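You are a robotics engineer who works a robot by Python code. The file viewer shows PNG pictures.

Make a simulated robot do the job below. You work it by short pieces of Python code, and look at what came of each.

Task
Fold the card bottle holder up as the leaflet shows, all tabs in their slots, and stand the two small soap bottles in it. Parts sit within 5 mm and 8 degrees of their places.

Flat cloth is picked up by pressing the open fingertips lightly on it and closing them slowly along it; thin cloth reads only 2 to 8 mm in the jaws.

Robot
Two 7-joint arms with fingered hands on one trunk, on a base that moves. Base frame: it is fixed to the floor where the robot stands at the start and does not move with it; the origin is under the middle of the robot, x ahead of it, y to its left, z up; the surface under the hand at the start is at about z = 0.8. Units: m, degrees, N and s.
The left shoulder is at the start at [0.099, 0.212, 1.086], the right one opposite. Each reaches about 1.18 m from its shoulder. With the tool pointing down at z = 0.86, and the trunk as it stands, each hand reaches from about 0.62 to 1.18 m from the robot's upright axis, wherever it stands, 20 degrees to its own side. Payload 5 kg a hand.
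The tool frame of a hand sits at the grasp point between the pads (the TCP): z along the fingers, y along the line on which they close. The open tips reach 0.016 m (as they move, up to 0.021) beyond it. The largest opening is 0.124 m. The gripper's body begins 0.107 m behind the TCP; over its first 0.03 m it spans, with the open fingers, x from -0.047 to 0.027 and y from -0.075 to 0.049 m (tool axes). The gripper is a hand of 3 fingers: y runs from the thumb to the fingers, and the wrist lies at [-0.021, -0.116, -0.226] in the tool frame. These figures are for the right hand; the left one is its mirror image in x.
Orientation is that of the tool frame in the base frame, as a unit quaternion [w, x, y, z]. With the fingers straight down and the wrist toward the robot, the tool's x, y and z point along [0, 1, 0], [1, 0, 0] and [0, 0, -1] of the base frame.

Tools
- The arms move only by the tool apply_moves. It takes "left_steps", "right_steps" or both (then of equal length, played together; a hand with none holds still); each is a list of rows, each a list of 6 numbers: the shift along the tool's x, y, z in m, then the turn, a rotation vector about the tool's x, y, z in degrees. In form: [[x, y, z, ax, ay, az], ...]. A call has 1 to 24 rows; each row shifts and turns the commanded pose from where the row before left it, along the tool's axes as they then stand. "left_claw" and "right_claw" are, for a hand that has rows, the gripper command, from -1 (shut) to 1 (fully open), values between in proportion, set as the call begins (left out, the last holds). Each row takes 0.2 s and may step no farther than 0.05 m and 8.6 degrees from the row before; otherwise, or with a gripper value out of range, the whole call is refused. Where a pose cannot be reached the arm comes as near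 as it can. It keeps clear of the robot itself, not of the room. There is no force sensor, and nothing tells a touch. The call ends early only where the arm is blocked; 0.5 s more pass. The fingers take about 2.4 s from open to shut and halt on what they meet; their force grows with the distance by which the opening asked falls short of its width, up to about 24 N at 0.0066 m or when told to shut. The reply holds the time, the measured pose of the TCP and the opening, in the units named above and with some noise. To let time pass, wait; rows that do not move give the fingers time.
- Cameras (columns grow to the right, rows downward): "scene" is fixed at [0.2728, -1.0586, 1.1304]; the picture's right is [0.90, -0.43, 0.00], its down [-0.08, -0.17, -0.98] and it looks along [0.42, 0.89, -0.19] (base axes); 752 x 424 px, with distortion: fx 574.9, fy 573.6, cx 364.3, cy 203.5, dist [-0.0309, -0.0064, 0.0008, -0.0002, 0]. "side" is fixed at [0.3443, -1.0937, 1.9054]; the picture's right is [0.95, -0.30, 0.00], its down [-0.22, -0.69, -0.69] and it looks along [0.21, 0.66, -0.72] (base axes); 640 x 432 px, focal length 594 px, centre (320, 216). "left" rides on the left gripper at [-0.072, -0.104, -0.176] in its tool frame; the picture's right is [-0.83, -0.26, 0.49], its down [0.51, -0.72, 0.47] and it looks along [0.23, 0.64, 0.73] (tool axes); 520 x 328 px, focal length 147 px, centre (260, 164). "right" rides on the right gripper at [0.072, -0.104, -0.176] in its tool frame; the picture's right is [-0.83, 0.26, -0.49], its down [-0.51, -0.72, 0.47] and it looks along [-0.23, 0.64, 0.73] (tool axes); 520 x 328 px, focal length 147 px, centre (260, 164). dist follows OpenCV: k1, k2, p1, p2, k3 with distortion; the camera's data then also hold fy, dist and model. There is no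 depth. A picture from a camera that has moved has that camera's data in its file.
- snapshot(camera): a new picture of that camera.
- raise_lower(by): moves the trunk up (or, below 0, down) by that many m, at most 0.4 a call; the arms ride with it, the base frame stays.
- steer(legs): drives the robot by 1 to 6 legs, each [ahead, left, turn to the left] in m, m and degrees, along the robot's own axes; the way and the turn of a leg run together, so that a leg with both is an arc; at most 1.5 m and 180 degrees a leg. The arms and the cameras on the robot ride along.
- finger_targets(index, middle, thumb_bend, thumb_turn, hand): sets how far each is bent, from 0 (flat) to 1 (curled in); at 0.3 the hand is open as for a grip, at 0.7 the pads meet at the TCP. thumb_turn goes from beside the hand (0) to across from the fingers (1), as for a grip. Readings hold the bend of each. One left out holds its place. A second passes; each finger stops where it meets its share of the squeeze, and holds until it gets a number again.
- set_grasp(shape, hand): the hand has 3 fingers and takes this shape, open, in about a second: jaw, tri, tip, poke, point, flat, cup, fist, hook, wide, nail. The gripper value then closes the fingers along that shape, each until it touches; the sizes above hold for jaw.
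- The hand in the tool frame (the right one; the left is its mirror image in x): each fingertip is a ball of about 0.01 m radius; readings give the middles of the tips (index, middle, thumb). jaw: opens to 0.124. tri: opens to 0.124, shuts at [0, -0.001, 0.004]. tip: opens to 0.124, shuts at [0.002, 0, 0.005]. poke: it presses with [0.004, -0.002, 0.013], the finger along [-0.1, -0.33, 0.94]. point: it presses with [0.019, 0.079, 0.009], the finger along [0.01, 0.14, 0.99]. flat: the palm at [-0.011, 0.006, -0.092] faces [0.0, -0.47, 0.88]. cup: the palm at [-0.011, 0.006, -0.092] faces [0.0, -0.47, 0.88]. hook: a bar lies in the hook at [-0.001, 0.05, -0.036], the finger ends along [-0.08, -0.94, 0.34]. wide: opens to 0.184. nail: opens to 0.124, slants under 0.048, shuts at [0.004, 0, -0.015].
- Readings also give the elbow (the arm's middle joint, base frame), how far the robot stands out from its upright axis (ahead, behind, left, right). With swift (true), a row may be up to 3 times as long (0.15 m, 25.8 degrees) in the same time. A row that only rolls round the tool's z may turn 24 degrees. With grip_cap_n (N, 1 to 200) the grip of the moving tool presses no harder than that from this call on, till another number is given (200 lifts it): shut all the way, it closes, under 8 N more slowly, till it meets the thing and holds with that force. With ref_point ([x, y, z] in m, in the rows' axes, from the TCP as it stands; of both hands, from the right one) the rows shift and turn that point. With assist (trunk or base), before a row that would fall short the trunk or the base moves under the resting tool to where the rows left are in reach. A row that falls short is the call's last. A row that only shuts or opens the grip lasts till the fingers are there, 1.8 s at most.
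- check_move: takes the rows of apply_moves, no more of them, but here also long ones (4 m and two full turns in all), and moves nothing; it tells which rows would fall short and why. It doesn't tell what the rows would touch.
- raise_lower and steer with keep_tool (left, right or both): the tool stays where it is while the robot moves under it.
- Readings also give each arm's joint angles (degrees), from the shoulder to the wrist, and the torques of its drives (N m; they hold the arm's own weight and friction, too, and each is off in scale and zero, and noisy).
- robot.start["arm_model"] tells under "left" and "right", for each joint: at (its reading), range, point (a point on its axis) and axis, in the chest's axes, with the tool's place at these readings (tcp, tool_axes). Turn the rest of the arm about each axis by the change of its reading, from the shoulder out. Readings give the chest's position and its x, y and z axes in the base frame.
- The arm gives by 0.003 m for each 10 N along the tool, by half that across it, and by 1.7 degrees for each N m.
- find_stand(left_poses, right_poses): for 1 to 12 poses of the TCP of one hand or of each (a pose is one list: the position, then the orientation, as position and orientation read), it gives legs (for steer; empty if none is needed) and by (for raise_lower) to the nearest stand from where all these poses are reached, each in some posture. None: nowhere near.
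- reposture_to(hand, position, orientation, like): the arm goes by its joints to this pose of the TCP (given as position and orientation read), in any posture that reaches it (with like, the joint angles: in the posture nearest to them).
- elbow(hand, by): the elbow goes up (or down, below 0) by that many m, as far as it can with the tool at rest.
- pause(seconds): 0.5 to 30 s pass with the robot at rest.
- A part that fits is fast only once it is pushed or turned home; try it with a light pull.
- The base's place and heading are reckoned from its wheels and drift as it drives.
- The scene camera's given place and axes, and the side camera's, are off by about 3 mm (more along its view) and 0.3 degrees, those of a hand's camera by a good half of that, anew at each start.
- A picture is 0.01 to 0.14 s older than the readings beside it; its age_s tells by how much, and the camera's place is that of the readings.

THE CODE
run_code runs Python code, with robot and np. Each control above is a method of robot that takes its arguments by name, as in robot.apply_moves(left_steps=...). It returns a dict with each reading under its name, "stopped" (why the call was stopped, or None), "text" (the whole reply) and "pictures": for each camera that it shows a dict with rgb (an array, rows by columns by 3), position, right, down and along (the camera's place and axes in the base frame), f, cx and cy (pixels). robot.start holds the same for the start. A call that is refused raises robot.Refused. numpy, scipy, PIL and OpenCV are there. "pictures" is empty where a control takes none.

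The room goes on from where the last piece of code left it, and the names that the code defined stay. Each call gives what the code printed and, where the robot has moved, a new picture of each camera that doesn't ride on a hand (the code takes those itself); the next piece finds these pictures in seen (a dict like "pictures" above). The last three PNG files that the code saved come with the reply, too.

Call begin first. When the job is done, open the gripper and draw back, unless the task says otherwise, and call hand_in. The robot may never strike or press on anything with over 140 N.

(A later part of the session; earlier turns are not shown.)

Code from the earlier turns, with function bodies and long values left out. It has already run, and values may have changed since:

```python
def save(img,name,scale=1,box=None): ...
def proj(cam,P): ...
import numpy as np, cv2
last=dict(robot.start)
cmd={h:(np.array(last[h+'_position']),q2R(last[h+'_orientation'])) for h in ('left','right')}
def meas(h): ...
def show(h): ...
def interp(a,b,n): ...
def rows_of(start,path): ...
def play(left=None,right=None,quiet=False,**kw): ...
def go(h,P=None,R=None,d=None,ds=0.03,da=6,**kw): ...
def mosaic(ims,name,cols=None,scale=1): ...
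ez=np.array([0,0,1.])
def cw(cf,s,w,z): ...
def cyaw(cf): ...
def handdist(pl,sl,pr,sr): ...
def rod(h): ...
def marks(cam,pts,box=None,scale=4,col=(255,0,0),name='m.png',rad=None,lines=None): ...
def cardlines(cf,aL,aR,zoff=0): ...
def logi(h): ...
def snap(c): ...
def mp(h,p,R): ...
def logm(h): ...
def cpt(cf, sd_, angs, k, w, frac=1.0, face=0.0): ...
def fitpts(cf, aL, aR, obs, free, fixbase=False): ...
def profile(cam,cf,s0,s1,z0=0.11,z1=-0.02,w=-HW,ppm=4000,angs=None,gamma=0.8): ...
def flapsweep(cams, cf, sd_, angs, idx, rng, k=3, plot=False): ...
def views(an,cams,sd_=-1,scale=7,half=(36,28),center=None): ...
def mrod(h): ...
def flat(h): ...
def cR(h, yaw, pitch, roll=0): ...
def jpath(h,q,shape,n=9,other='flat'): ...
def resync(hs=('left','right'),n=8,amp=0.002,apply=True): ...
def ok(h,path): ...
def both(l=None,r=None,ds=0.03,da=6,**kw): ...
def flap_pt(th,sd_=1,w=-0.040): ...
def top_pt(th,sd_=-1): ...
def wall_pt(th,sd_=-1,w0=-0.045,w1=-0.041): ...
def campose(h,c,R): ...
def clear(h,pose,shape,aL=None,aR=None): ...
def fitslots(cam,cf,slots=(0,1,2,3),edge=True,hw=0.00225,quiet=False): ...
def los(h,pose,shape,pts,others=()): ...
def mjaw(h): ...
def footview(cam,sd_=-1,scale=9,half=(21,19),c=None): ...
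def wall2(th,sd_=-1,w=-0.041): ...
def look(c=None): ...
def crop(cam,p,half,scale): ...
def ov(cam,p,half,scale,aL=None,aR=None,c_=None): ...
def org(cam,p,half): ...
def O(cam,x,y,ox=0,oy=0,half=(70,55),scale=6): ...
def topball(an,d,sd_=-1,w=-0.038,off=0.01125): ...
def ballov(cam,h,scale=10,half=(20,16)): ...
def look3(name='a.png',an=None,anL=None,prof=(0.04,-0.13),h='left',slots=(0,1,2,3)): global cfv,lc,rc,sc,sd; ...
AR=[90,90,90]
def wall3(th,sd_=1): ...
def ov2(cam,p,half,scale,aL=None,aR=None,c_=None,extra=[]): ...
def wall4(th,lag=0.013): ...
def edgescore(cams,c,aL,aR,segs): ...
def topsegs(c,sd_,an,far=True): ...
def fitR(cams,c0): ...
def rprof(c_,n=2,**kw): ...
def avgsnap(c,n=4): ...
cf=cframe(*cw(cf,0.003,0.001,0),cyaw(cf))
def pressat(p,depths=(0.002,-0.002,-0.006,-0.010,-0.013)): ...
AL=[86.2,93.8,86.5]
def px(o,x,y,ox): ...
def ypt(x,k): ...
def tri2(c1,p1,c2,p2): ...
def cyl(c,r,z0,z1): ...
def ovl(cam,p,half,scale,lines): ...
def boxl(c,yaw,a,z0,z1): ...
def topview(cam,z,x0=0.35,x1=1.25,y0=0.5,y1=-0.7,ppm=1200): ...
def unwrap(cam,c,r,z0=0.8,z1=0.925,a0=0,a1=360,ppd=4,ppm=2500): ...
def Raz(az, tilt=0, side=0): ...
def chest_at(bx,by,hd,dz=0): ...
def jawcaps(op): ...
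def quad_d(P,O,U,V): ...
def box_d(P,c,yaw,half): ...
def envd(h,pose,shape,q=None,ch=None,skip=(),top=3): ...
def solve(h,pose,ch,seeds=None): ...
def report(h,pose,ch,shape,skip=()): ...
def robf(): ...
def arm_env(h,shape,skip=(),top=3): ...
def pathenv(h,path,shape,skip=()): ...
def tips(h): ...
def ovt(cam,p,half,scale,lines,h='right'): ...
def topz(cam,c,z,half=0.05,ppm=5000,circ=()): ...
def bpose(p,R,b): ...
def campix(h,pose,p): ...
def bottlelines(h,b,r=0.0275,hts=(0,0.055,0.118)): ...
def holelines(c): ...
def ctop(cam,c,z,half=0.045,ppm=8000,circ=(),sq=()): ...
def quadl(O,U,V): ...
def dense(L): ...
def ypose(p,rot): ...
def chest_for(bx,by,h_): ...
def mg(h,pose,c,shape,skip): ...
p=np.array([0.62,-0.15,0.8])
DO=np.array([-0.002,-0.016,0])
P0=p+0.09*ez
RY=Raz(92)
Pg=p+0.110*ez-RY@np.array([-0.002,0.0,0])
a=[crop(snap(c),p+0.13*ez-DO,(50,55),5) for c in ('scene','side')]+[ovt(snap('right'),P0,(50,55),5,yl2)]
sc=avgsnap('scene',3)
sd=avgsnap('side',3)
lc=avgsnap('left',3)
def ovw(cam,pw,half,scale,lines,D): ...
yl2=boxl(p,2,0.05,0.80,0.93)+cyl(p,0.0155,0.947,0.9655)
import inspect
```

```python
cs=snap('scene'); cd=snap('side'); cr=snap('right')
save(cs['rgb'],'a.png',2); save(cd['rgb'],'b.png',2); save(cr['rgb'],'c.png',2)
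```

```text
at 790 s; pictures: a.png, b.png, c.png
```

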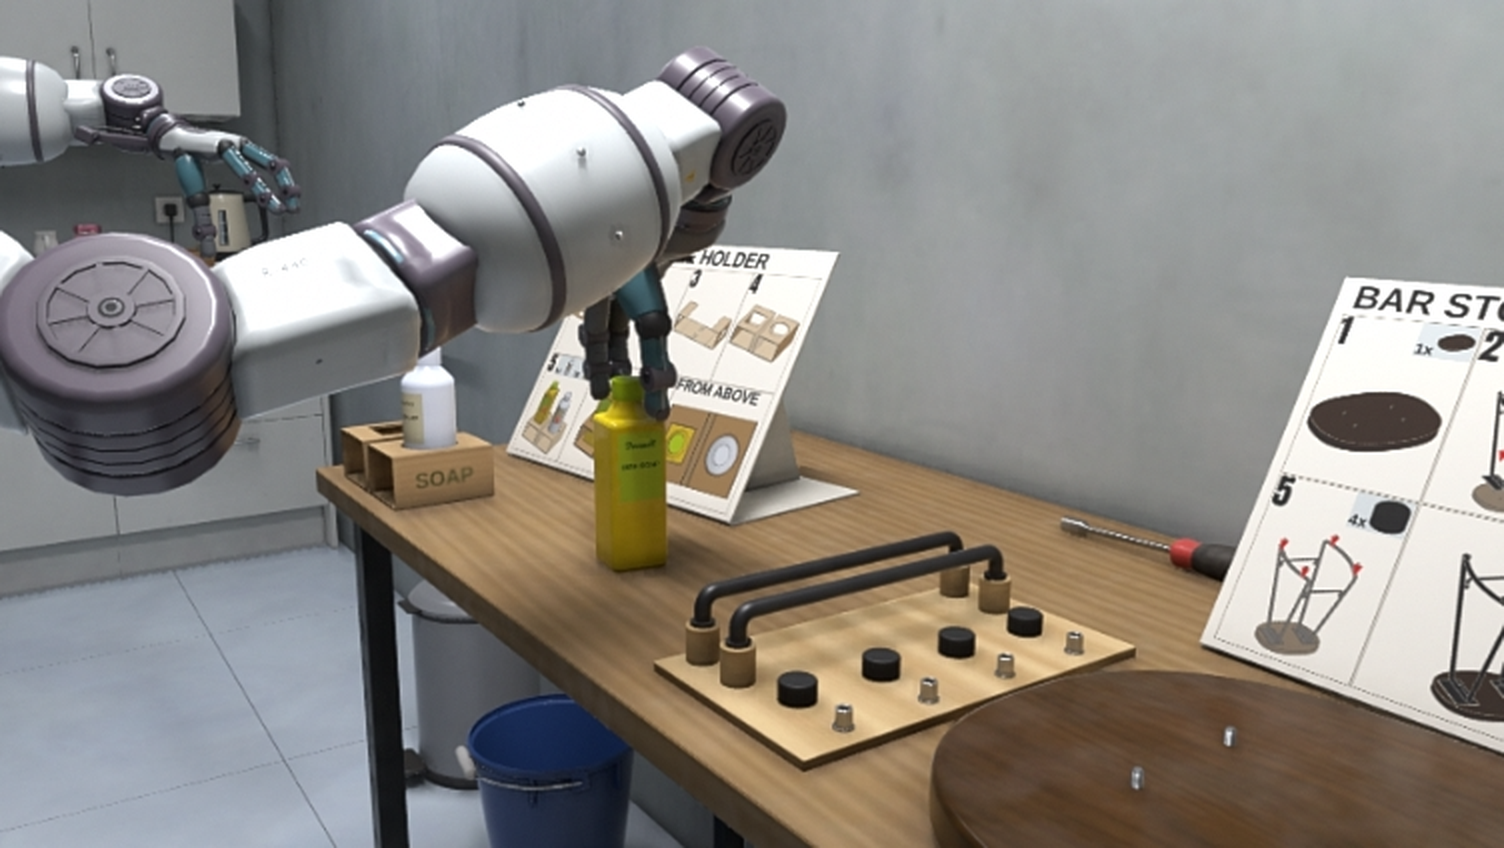

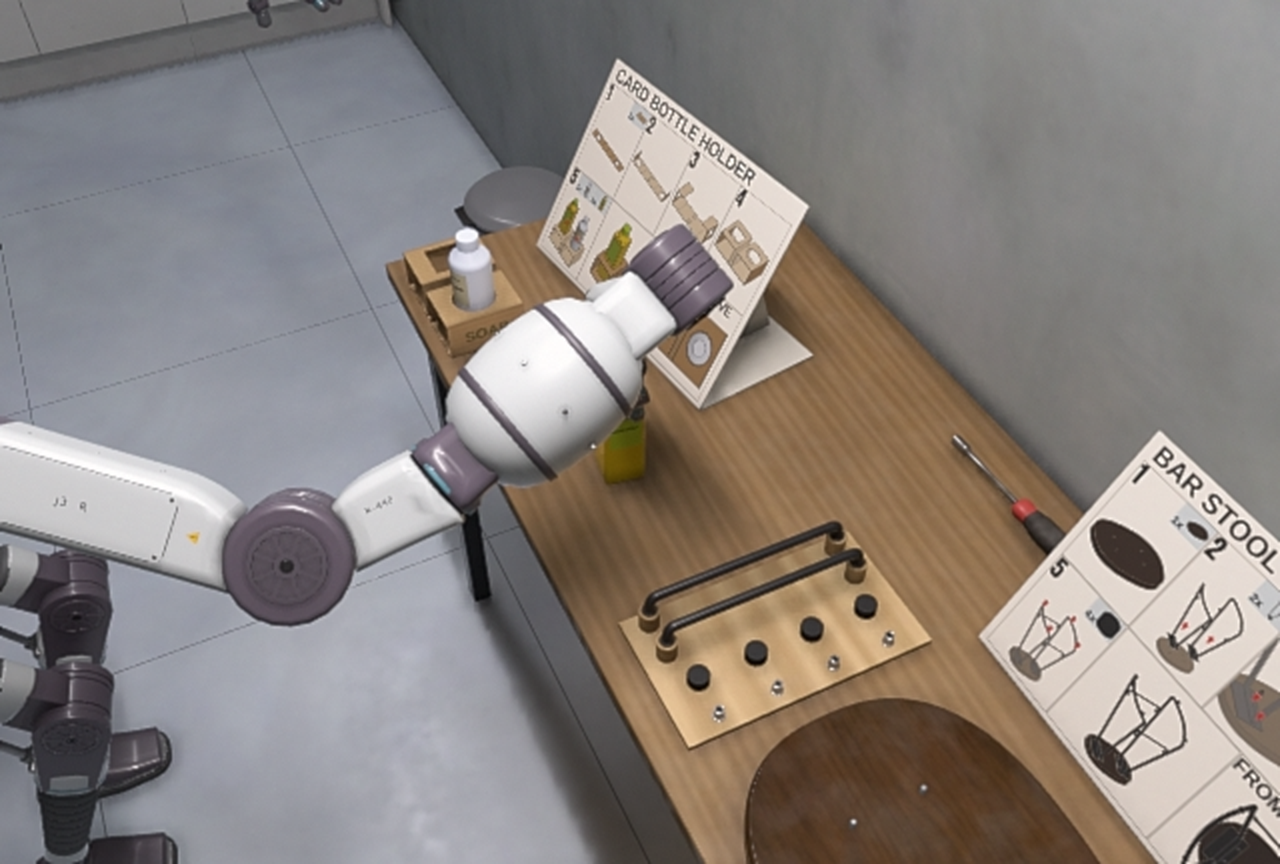

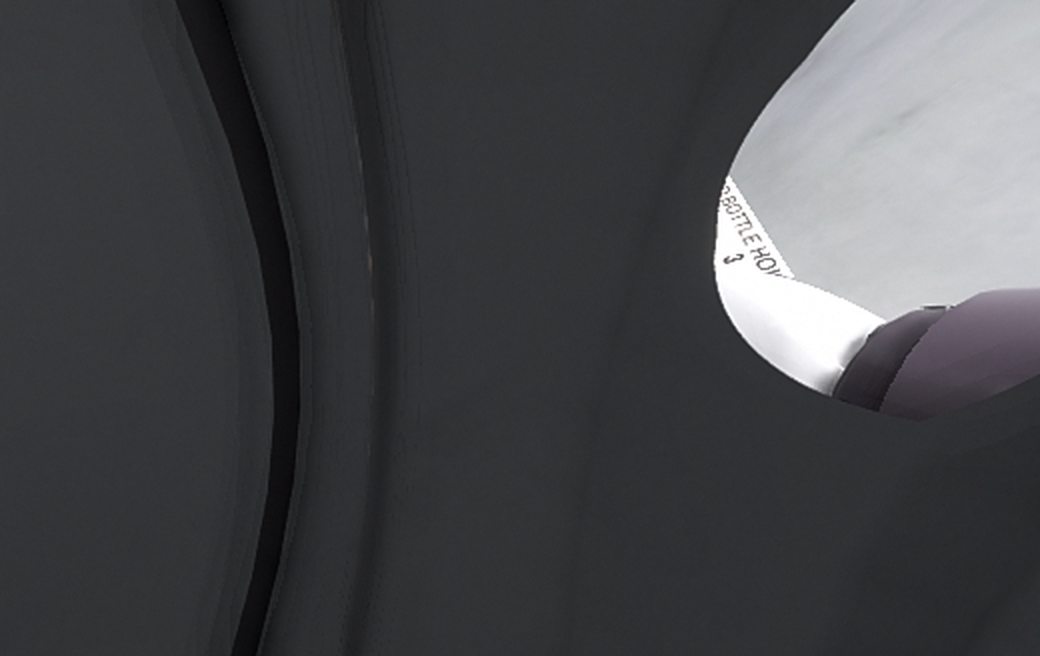

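```python
RY=Raz(92)
Pg=p+0.110*ez-RY@np.array([-0.002,-0.002,0])+np.array([-0.003,0.001,0])
print(Pg)
path=[(Pg+0.045*ez,RY)]+interp((Pg+0.045*ez,RY),(Pg,RY),5)
ok('right',path)
play(right=path)
cs=avgsnap('scene',3); cd=avgsnap('side',3)
pw=p-DO
L=boxl(pw,2,0.05,0.8,0.93)
def tw(h): return tips(h)-DO
def ovw2(cam,p_,half,scale,lines,h='right'):
    c=proj(cam,p_)[0].astype(int)
    return marks(cam,np.array(tips(h))-DO,(c[0]-half[0],c[1]-half[1],c[0]+half[0],c[1]+half[1]),scale,name=None,lines=lines,rad=0.01)
mosaic([ovw2(cs,pw+0.09*ez,(60,70),6,L),ovw2(cd,pw+0.09*ez,(60,70),6,L)],'a.png')
```

```text
[ 0.6149 -0.1471  0.91  ]
right P [ 0.6159 -0.1475  0.9096] err mm [ 1.  -0.4 -0.4] rot [-0.1 -0.1  0.3] w 0.0856 q [90.4, 25.8, -34.8, 64.1, 81.4, -97.3, -66.8]
at 791 s; pictures: scene, side, a.png
```

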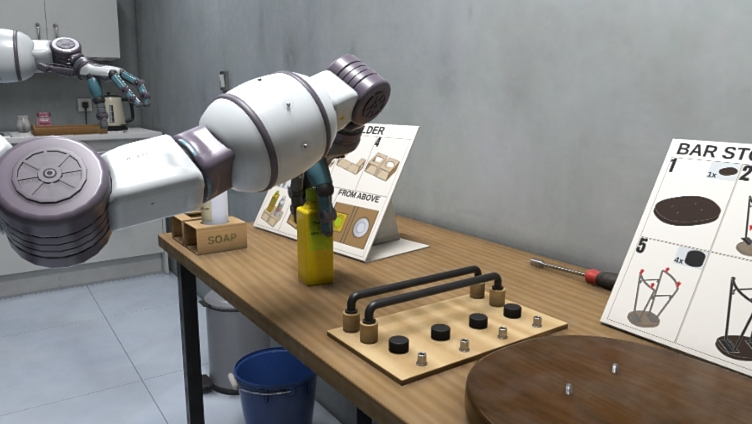

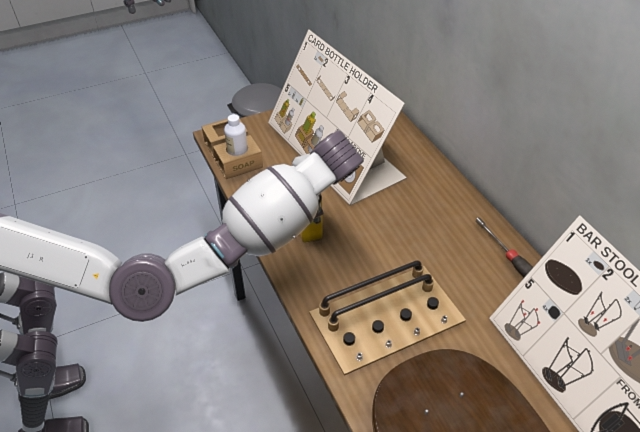

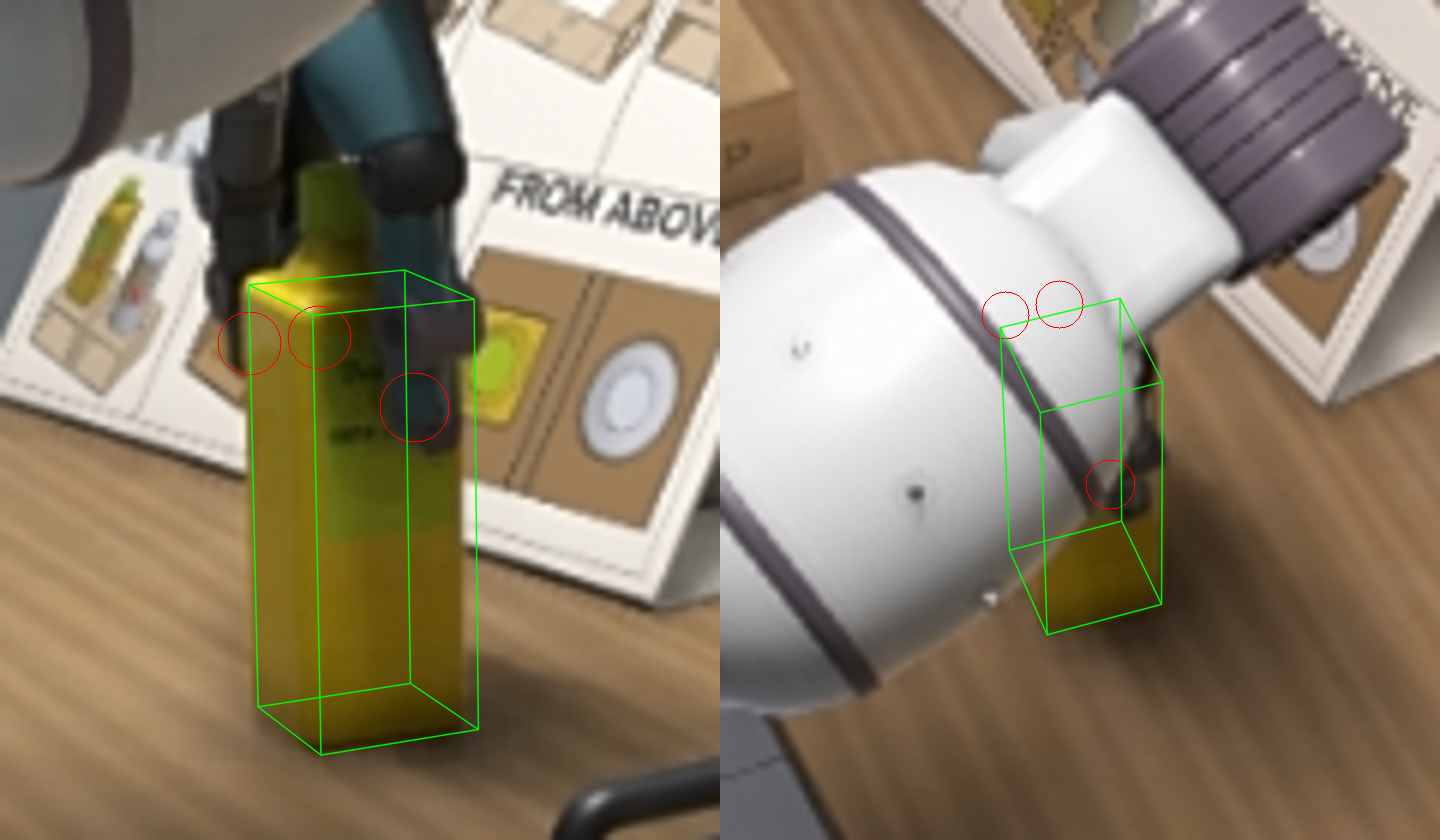

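```python
play(right=[cmd['right']]*2,right_claw=0.05,grip_cap_n=14)
play(right=[cmd['right']]*6,right_claw=-1)
print(last['text'][-900:])
cs=avgsnap('scene',3); cd=avgsnap('side',3)
mosaic([ovw2(cs,pw+0.09*ez,(60,70),6,L),ovw2(cd,pw+0.09*ez,(60,70),6,L)],'a.png')
```

```text
right P [ 0.6157 -0.1477  0.9099] err mm [ 0.8 -0.6 -0.1] rot [-0.1 -0.1  0.3] w 0.0646 q [90.4, 25.8, -34.8, 64.1, 81.4, -97.3, -66.8]
right P [ 0.6158 -0.1474  0.9097] err mm [ 0.9 -0.3 -0.3] rot [-0.1 -0.1  0.2] w 0.0456 q [90.4, 25.8, -34.8, 64.1, 81.5, -97.3, -66.7]
0.0162, 0.0714, 0.0045], [-0.0004, -0.0719, 0.0015]]
left_joint angles: [111.1, 46.8, -36.5, 122.8, 65.9, -114.9, 54.4]
left_joint torques: [30.0, 6.12, 15.61, -0.96, -0.91, 0.98, 0.41]
left_elbow: [0.4388, 0.5487, 1.0242]
right_position: [0.5679, -0.6913, 1.0243]
right_orientation: [-0.001, 0.707, 0.707, 0.001]
right_grip_width: 0.1236
right_shape: jaw
right_bend: [0.3, 0.3, 0.3, 0.97]
right_fingertips: [[0.0093, 0.0708, 0.0033], [-0.0156, 0.072, 0.0054], [0.0001, -0.0714, 0.0023]]
right_joint angles: [20.5, 75.3, 51.6, 102.2, 80.9, -89.9, 0.5]
right_joint torques: [14.93, 39.32, 14.6, 1.21, 0.25, 1.29, 0.21]
right_elbow: [0.0959, -0.6821, 0.9926]
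trunk travel left (down, up): [-0.275, 0.288]
robot x, y, heading: [0.0003, 0.0029, 0.3]
stands out: [0.756, 0.297, 0.64, 0.787]
chest position: [0.0836, -0.0013, 1.0985]
chest axes: [[0.8074, 0.0, -0.59], [0.0, 1.0, 0.0], [0.59, 0.0, 0.8074]]
at 795 s; pictures: scene, side, a.png
```

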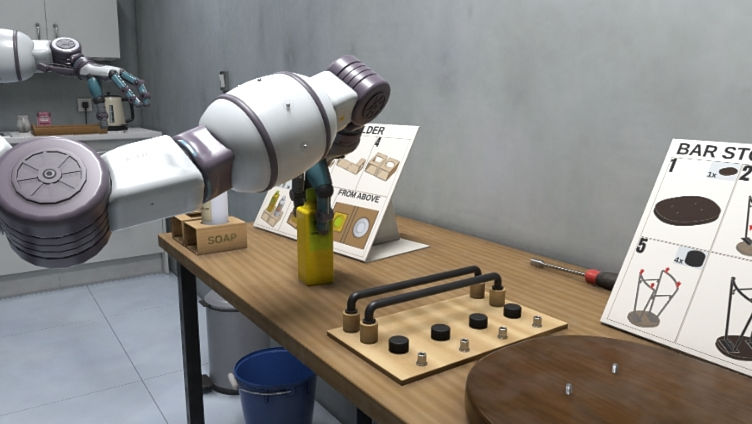

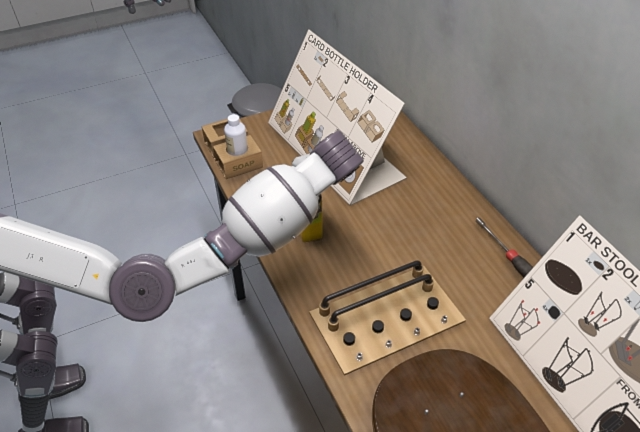

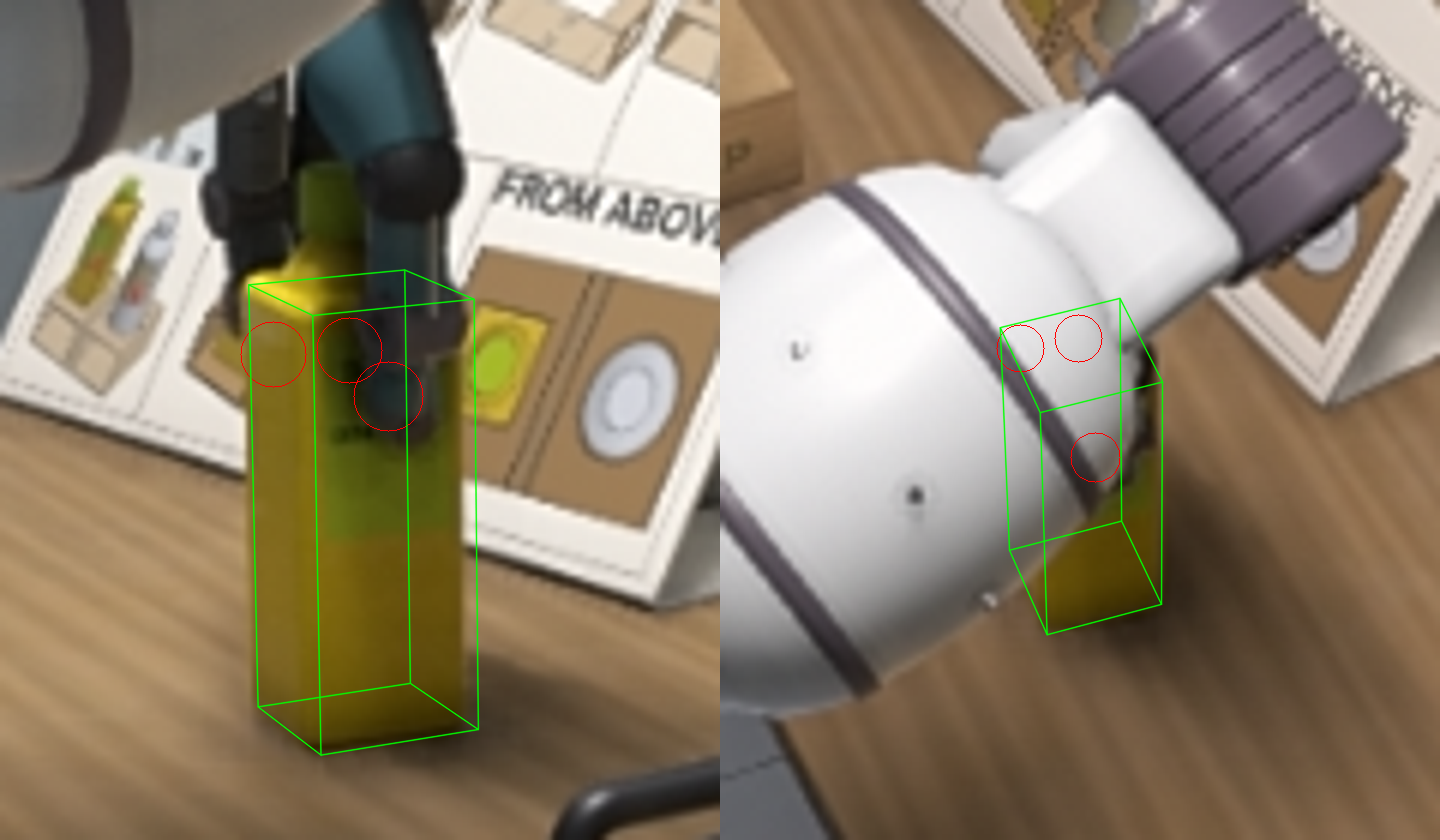

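```python
print(last['right_fingertips'], last['right_bend'], last['right_joint torques'])
P0=cmd['right'][0].copy()
play(right=interp((P0,RY),(P0+0.03*ez,RY),5))
print(last['right_fingertips'], last['right_bend'], last['right_joint torques'])
cs=avgsnap('scene',3); cd=avgsnap('side',3)
L2=boxl(pw,2,0.05,0.83,0.96)
mosaic([ovw2(cs,pw+0.10*ez,(60,70),6,L2),ovw2(cd,pw+0.10*ez,(60,70),6,L2)],'a.png')
```

```text
[[0.0087, 0.0316, 0.0043], [-0.0154, 0.0304, 0.0053], [0.0005, -0.0361, 0.0041]] [0.56, 0.57, 0.55, 1.0] [47.29, 7.36, 12.34, 9.1, 1.44, 0.38, 0.14]
right P [ 0.614  -0.1475  0.9394] err mm [-0.9 -0.4 -0.6] rot [-0.1 -0.1  0.3] w 0.0452 q [92.1, 25.9, -34.2, 64.9, 82.0, -99.1, -65.1]
[[0.0087, 0.0316, 0.0043], [-0.0154, 0.0304, 0.0053], [0.0005, -0.0361, 0.0041]] [0.56, 0.56, 0.55, 1.0] [49.98, 7.4, 12.18, 8.79, 1.62, 0.43, 0.13]
at 797 s; pictures: scene, side, a.png
```

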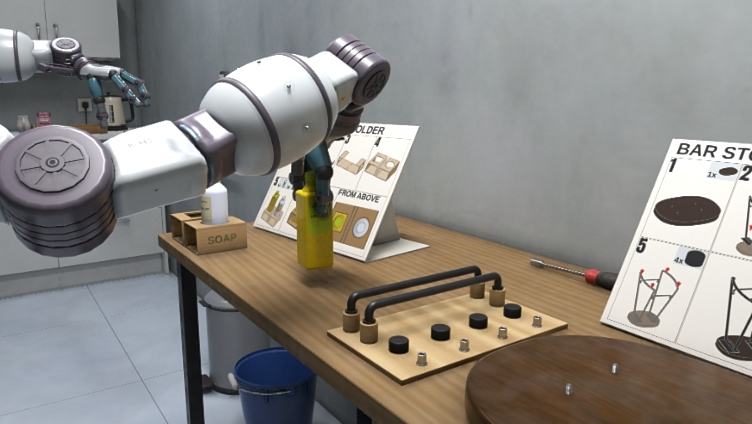

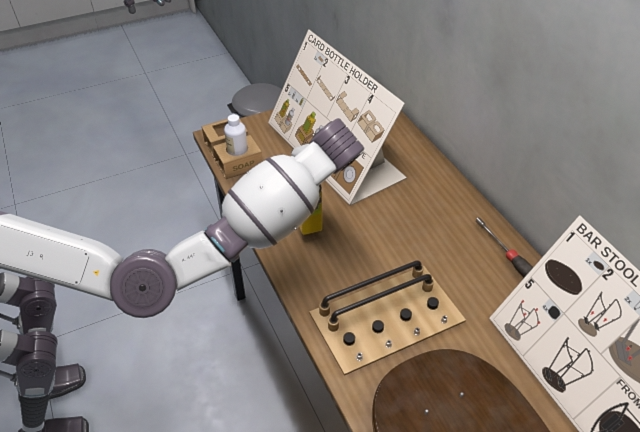

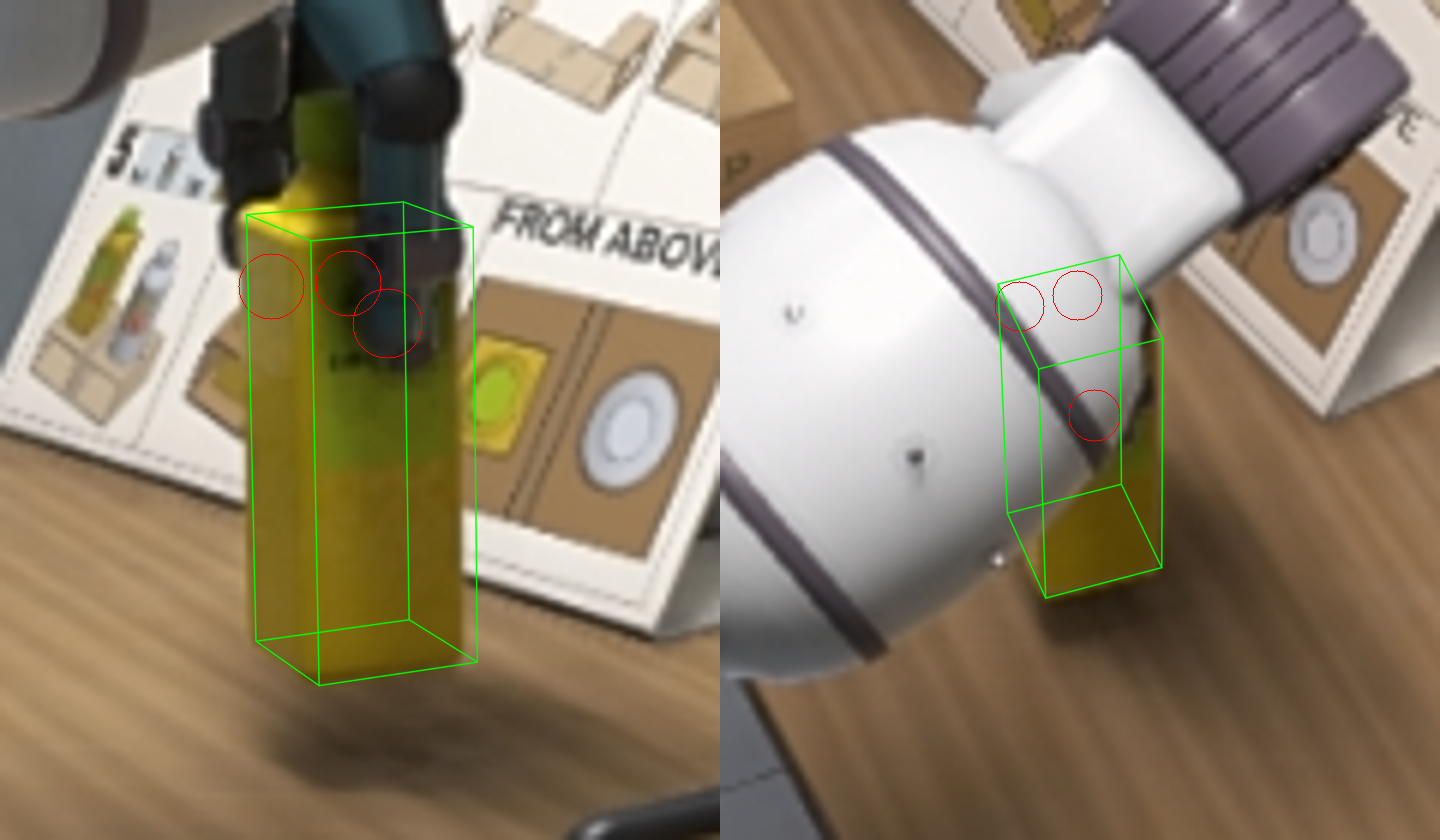

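```python
bY=np.array([-0.002,-0.0025,0.110])
yaw=cyaw(cf); print(yaw)
RF=Raz(7.9)
cfo=(cf[0]+DO,cf[1])
A=cmd['right']
B=bpose([0.60,-0.12,0.93],Raz(75),bY)
C=bpose([0.55,0.0,0.99],Raz(30),bY)
Dp=bpose(cw(cfo,-0.10,0,0.19),RF,bY)
E=bpose(cw(cfo,0.0485+0.008,0,0.19),RF,bY)
F=bpose(cw(cfo,0.0485+0.008,0,0.085),RF,bY)
G=bpose(cw(cfo,0.0485,0,-0.001),RF,bY)
path=interp(A,B,5)+interp(B,C,8)+interp(C,Dp,5)
path2=interp(Dp,E,6)+interp(E,F,5)
path3=interp(F,G,4)
for r_ in pathenv('right',path+path2+path3,'jawY',skip=('yellow',)): print(r_)
print(robot.check_move(right_steps=rows_of(cmd['right'],path))['text'])
```

```text
7.868168922768789
((56, 'table', 'bottle'), 16, 0.0)
((76, 'table', 'bottle'), 17, 0.0)
((96, 'table', 'bottle'), 17, 0.0)
((116, 'table', 'bottle'), 17, 0.0)
((136, 'table', 'bottle'), 18, 0.0)
((143, 'table', 'bottle'), 19, 0.0)
((151, 'table', 'bottle'), 21, 0.0)
((158, 'table', 'bottle'), 21, 0.0)
((141, 'white', 'bottle'), 21, 0.0)
((126, 'white', 'bottle'), 21, 0.0)
((112, 'white', 'bottle'), 20, 0.0)
((99, 'white', 'bottle'), 19, 0.0)
((89, 'white', 'bottle'), 16, 0.0)
((71, 'white', 'bottle'), 15, 0.0)
((56, 'white', 'bottle'), 12, 0.0)
((44, 'white', 'bottle'), 10, 0.0)
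((38, 'white', 'bottle'), 7, 0.0)
((38, 'white', 'bottle'), 5, 0.0)
((38, 'white', 'bottle'), 4, 0.0)
((38, 'white', 'bottle'), 4, 0.0)
((44, 'white', 'bottle'), 4, 0.0)
((58, 'white', 'bottle'), 4, 0.0)
((76, 'white', 'bottle'), 4, 0.0)
((96, 'white', 'bottle'), 5, 0.0)
((86, 'white', 'bottle'), 6, 0.0)
((75, 'white', 'bottle'), 7, 0.0)
((65, 'white', 'bottle'), 8, 0.0)
((54, 'white', 'bottle'), 10, 0.0)
((36, 'holder', 'bottle'), 11, 0.0)
((14, 'holder', 'bottle'), 12, 0.0)
((-7, 'holder', 'bottle'), 14, 0.0)
((-29, 'holder', 'bottle'), 15, 0.0)
((-46, 'holder', 'bottle'), 17, 0.0)
every row is in reach
right fingertips at the last pose, as now bent (base frame): [[0.544, 0.125, 1.098], [0.547, 0.101, 1.098], [0.479, 0.107, 1.099]]
at 797 s; pictures: scene, side
```

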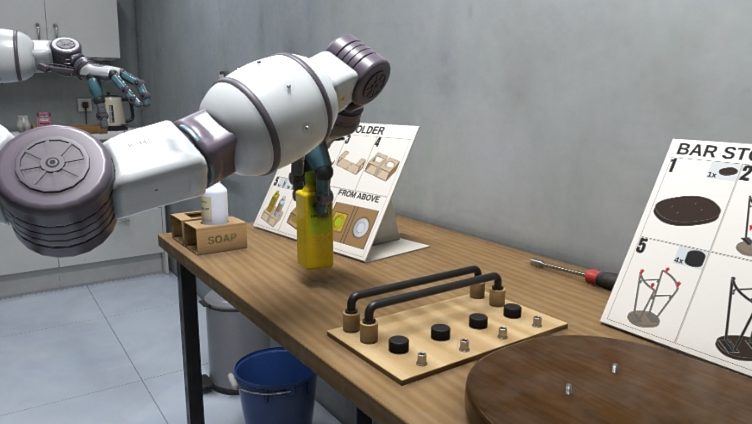

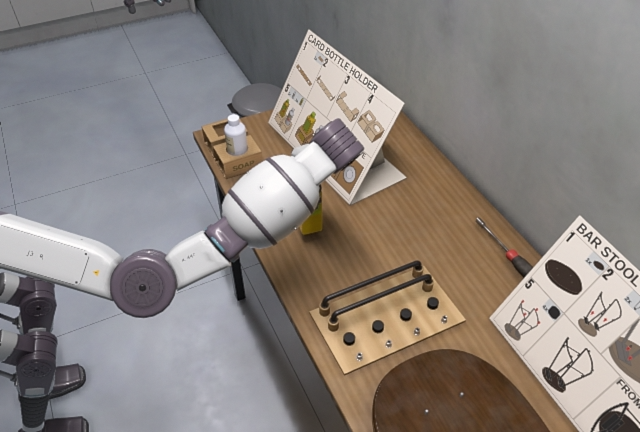

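```python
C=bpose([0.55,0.0,0.99],Raz(30,5),bY)
Dp=bpose(cw(cfo,-0.11,0,0.195),Raz(7.9,8),bY)
E=bpose(cw(cfo,0.0485+0.008,0,0.195),Raz(7.9,8),bY)
F=bpose(cw(cfo,0.0485+0.008,0,0.095),RF,bY)
path=interp(A,B,6)+interp(B,C,9)+interp(C,Dp,6)
path2=interp(Dp,E,7)+interp(E,F,6)
print([ (r_[0][0],r_[0][1],r_[1]) for r_ in pathenv('right',path+path2,'jawY',skip=('yellow',))])
ok('right',path)
play(right=path)
print(last['right_grip_width'], last['right_fingertips'])
cr=snap('right'); save(cr['rgb'],'c.png',2)
```

```text
[(52, 'table', 16), (69, 'table', 16), (86, 'table', 17), (102, 'table', 17), (119, 'table', 18), (136, 'table', 18), (142, 'table', 20), (149, 'table', 21), (155, 'table', 22), (149, 'white', 23), (135, 'white', 23), (122, 'white', 23), (110, 'white', 22), (99, 'white', 21), (90, 'white', 19), (77, 'white', 18), (65, 'white', 16), (54, 'white', 14), (47, 'white', 11), (43, 'white', 9), (42, 'white', 6), (42, 'white', 6), (42, 'white', 5), (44, 'white', 5), (51, 'white', 5), (64, 'white', 5), (80, 'white', 5), (98, 'white', 5), (89, 'white', 6), (81, 'white', 6), (73, 'white', 7), (65, 'white', 8), (57, 'white', 9), (46, 'holder', 9)]
right P [0.5016 0.0985 1.108 ] err mm [ 0.1 -1.3  0.7] rot [ 0.2 -0.2 -0.1] w 0.0453 q [94.4, 14.4, -44.7, 110.2, 29.5, -108.1, 47.7]
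0.0453 [[0.0087, 0.0316, 0.0043], [-0.0154, 0.0304, 0.0053], [0.0006, -0.0355, 0.0037]]
at 801 s; pictures: scene, side, c.png
```

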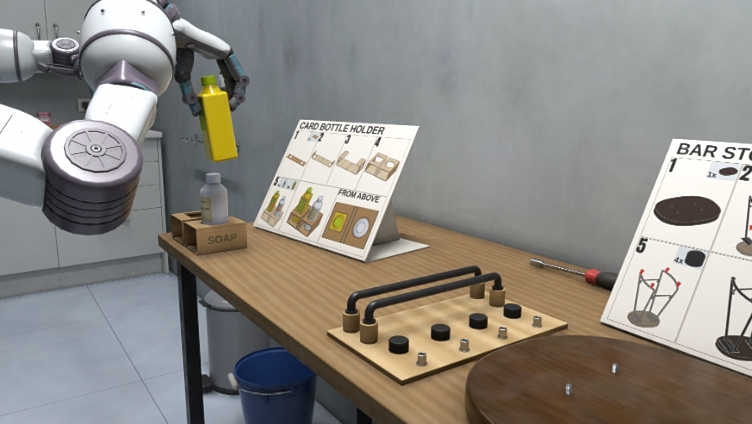

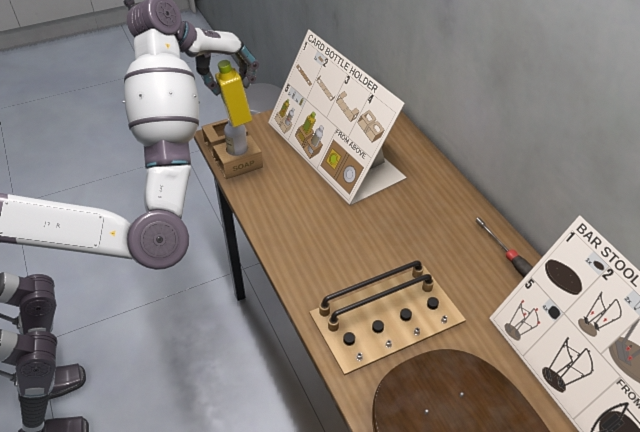

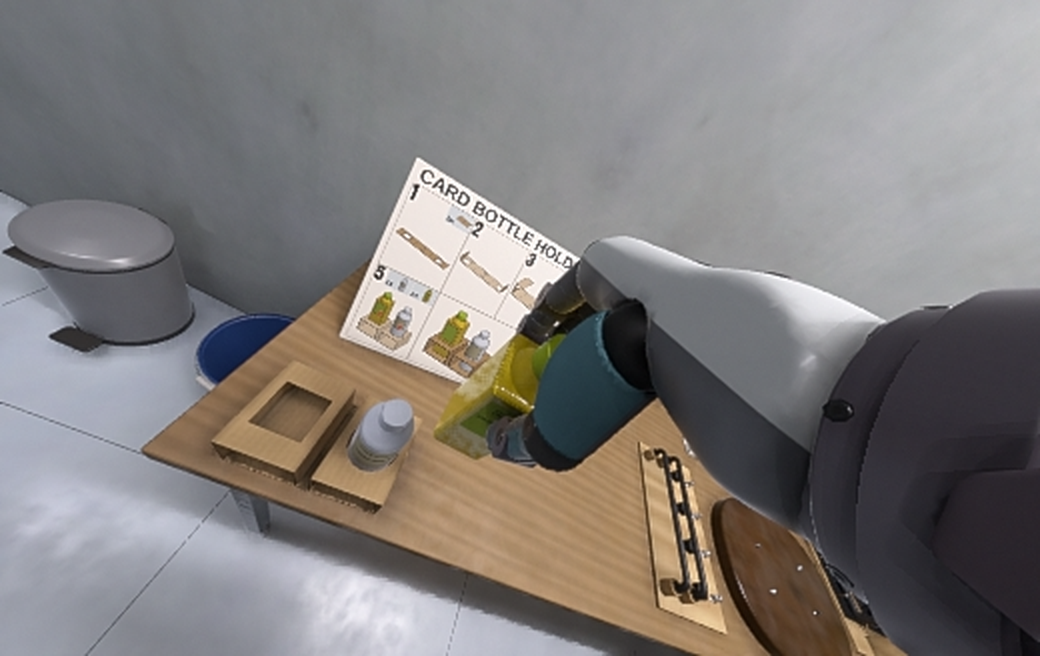

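```python
cr=avgsnap('right',5)
zt=0.8575
c0=cw(cfo,0.0505,0,0.0545)
im1=ctop(cr,c0,zt,half=0.07,ppm=6000,sq=(0.055,))
c1=cw(cfo,0,0,0.0545)
def toolbox(h,b,a=0.05,hh=0.13,pose=None):
    P,R=pose or meas(h) if False else (pose if pose is not None else cmd[h])
    cs_=[(1,1),(1,-1),(-1,-1),(-1,1),(1,1)]
    A_=[np.array([P+R@(b+np.array([i*a/2,j*a/2,-z])) for i,j in cs_]) for z in (0,hh)]
    return A_+[np.array([A_[0][i],A_[1][i]]) for i in range(4)]
im2=ovl(cr,cmd['right'][0]+cmd['right'][1]@np.array([0,0,0.04]),(52,52),8,toolbox('right',bY))
im2=cv2.resize(np.array(im2),(im1.shape[1],im1.shape[0]))
mosaic([im1,im2],'a.png')
save(ovl(cr,c1,(80,60),8,holelines(cfo)+cardlines(cfo,AL,AR) if False else holelines(cfo)),'b.png')
```

```text
at 801 s; pictures: a.png, b.png
```

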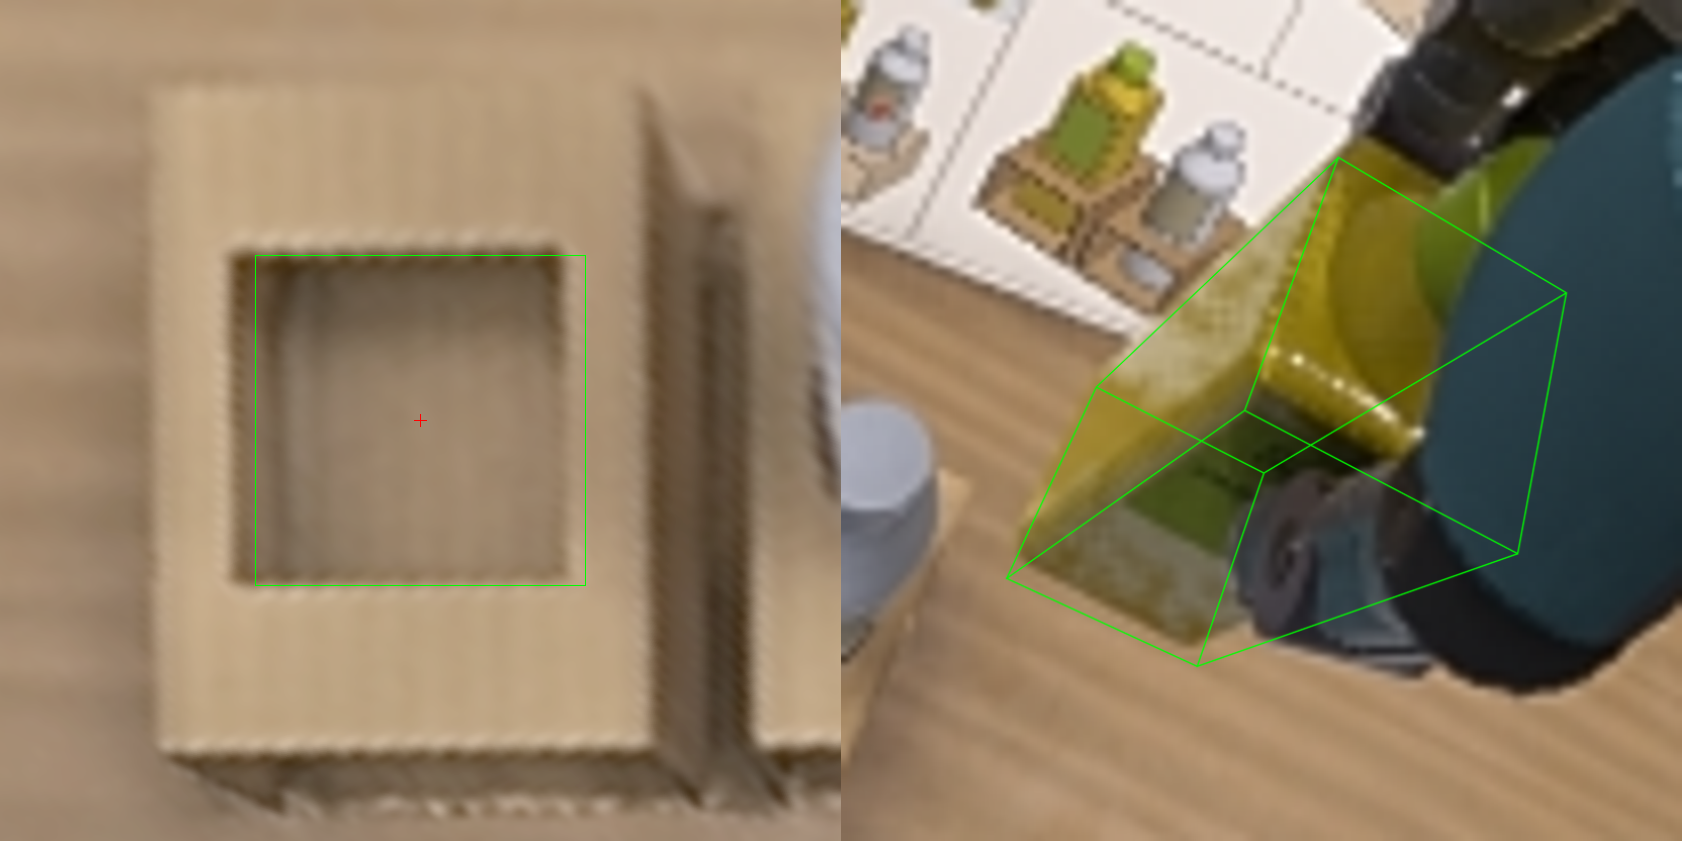

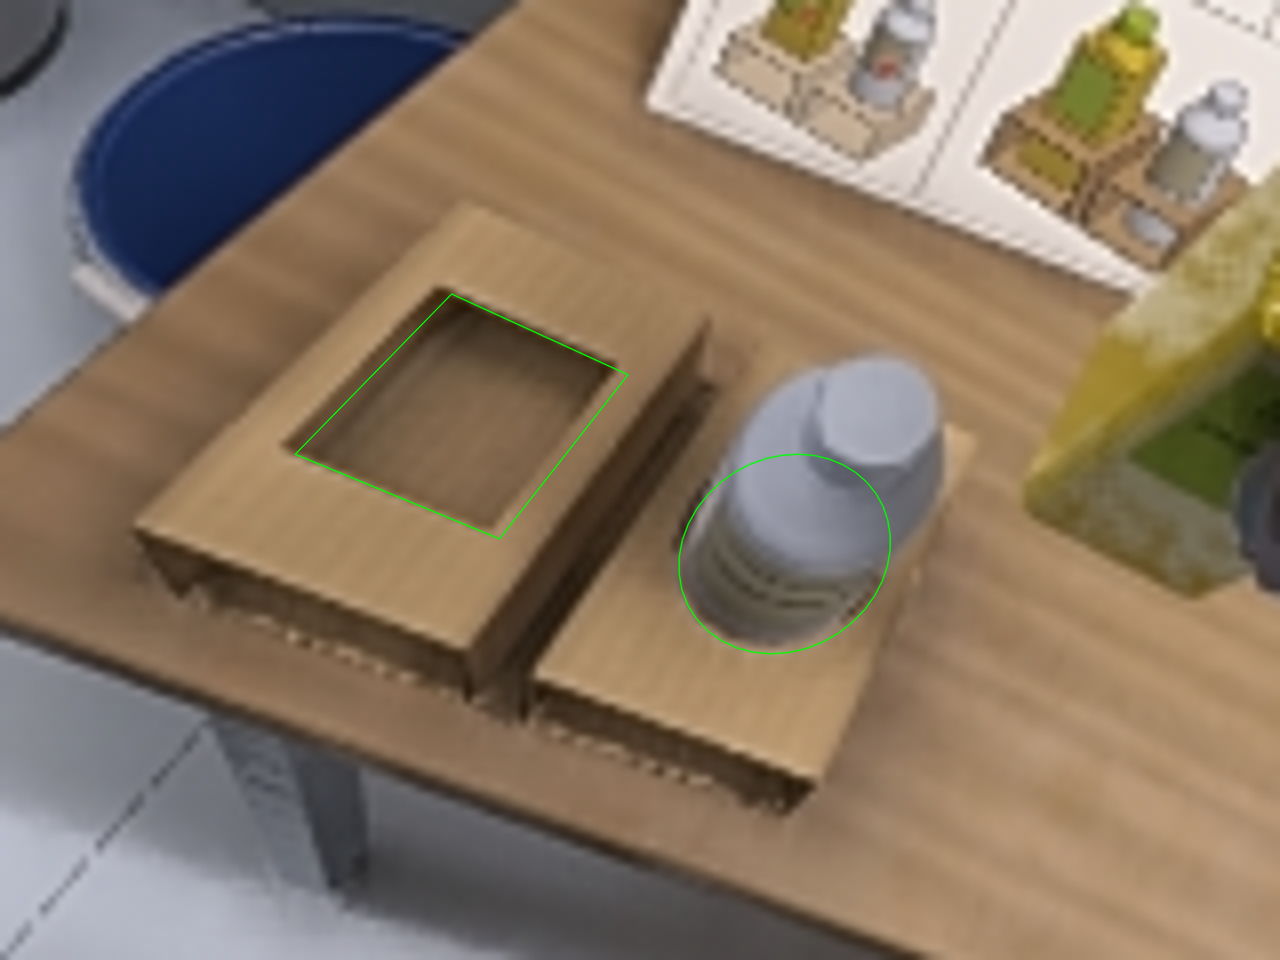

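```python
cfo=(cf[0]+DO+cf[1]@np.array([0.0007,0.0037,0]),cf[1])
bY=np.array([-0.002,-0.001,0.110])
RF=Raz(8.2)
E=bpose(cw(cfo,0.0485+0.006,0,0.195),Raz(8.2,8),bY)
F=bpose(cw(cfo,0.0485+0.002,0,0.090),RF,bY)
path2=interp(cmd['right'],E,8)+interp(E,F,7)
ok('right',path2)
play(right=path2)
cr=avgsnap('right',5); save(cr['rgb'],'c.png',2)
print(cmd['left'])
```

```text
right P [0.4936 0.2649 1.0048] err mm [0.2 0.4 1.8] rot [ 0.3 -0.3 -0.2] w 0.0453 q [108.7, 7.3, -73.5, 94.6, 43.5, -94.1, 70.0]
(array([0.361 , 0.6155, 1.0801]), array([[ 0.7091,  0.6385,  0.299 ],
       [ 0.7051, -0.6448, -0.2951],
       [ 0.0044,  0.4201, -0.9075]]))
at 805 s; pictures: scene, side, c.png
```

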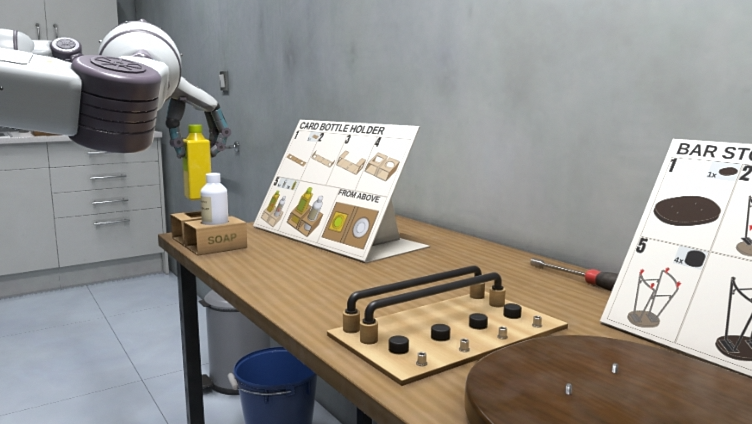

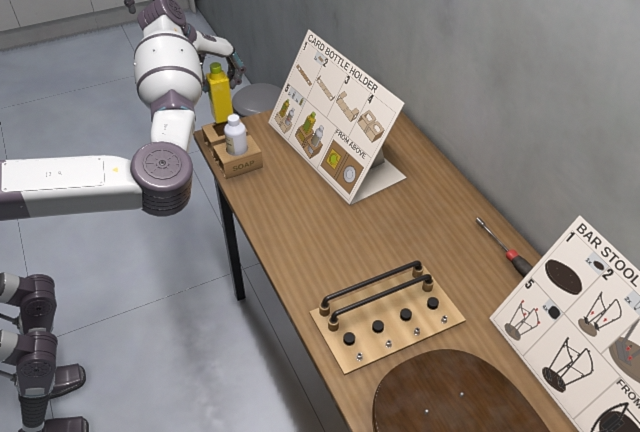

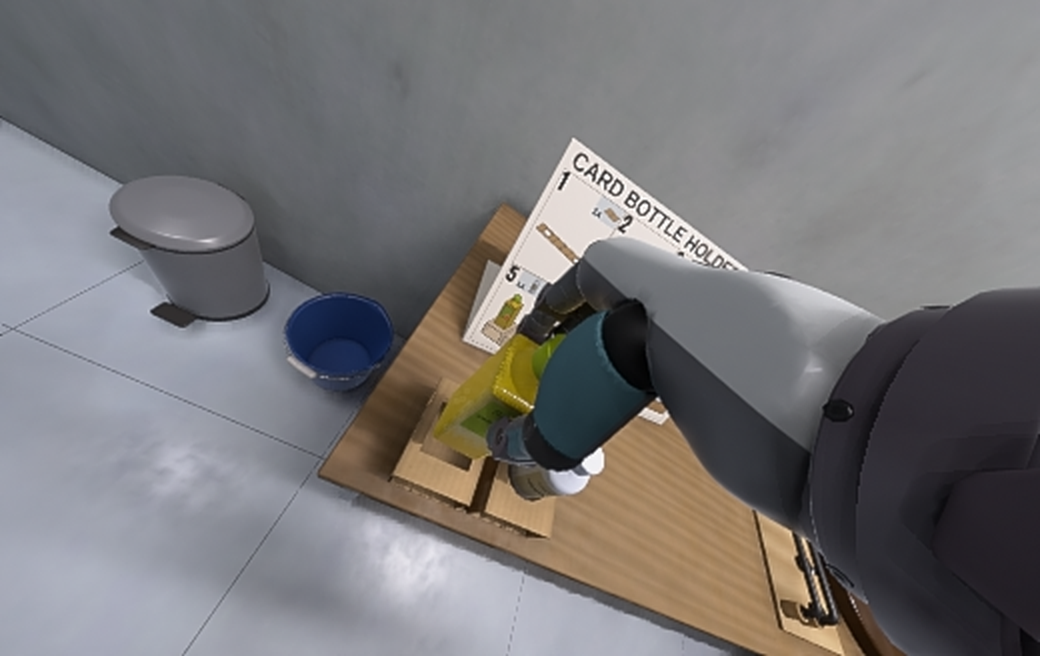

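```python
def gam(im): return (255*(np.array(im)/255.)**0.75).astype(np.uint8)
c0=cw(cfo,0.0505,0,0.0545)
Pm,Rm=np.array(last['right_position']),None
bot=cmd['right'][0]+cmd['right'][1]@bY
print(bot,c0)
def ctop2(cam,c,z,half=0.045,ppm=8000,sq=(),c2=None):
    im=ctop(cam,c,z,half=half,ppm=ppm); m=int(half*ppm)
    im=np.ascontiguousarray(im)
    for a in sq:
        k=int(round(a/2*ppm)); cv2.rectangle(im,(m-k,m-k),(m+k,m+k),(0,255,0),2)
    return im
mosaic([ctop2(cr,c0,0.8575,0.06,6500,(0.055,)),ctop2(cr,bot,bot[2]+0.0015,0.06,6500,(0.05,))],'a.png')
cs=avgsnap('scene',5); cd=avgsnap('side',5)
DOh=cfo[0]-cf[0]
Lb=[l-DOh for l in toolbox('right',bY)]
mosaic([ovl(cs,c0-DOh+0.06*ez,(50,70),8,Lb+holelines(cf)),ovl(cd,c0-DOh+0.06*ez,(50,70),8,Lb+holelines(cf))],'b.png')
```

```text
[0.4927 0.2624 0.893 ] [0.4927 0.2624 0.8575]
at 805 s; pictures: a.png, b.png
```

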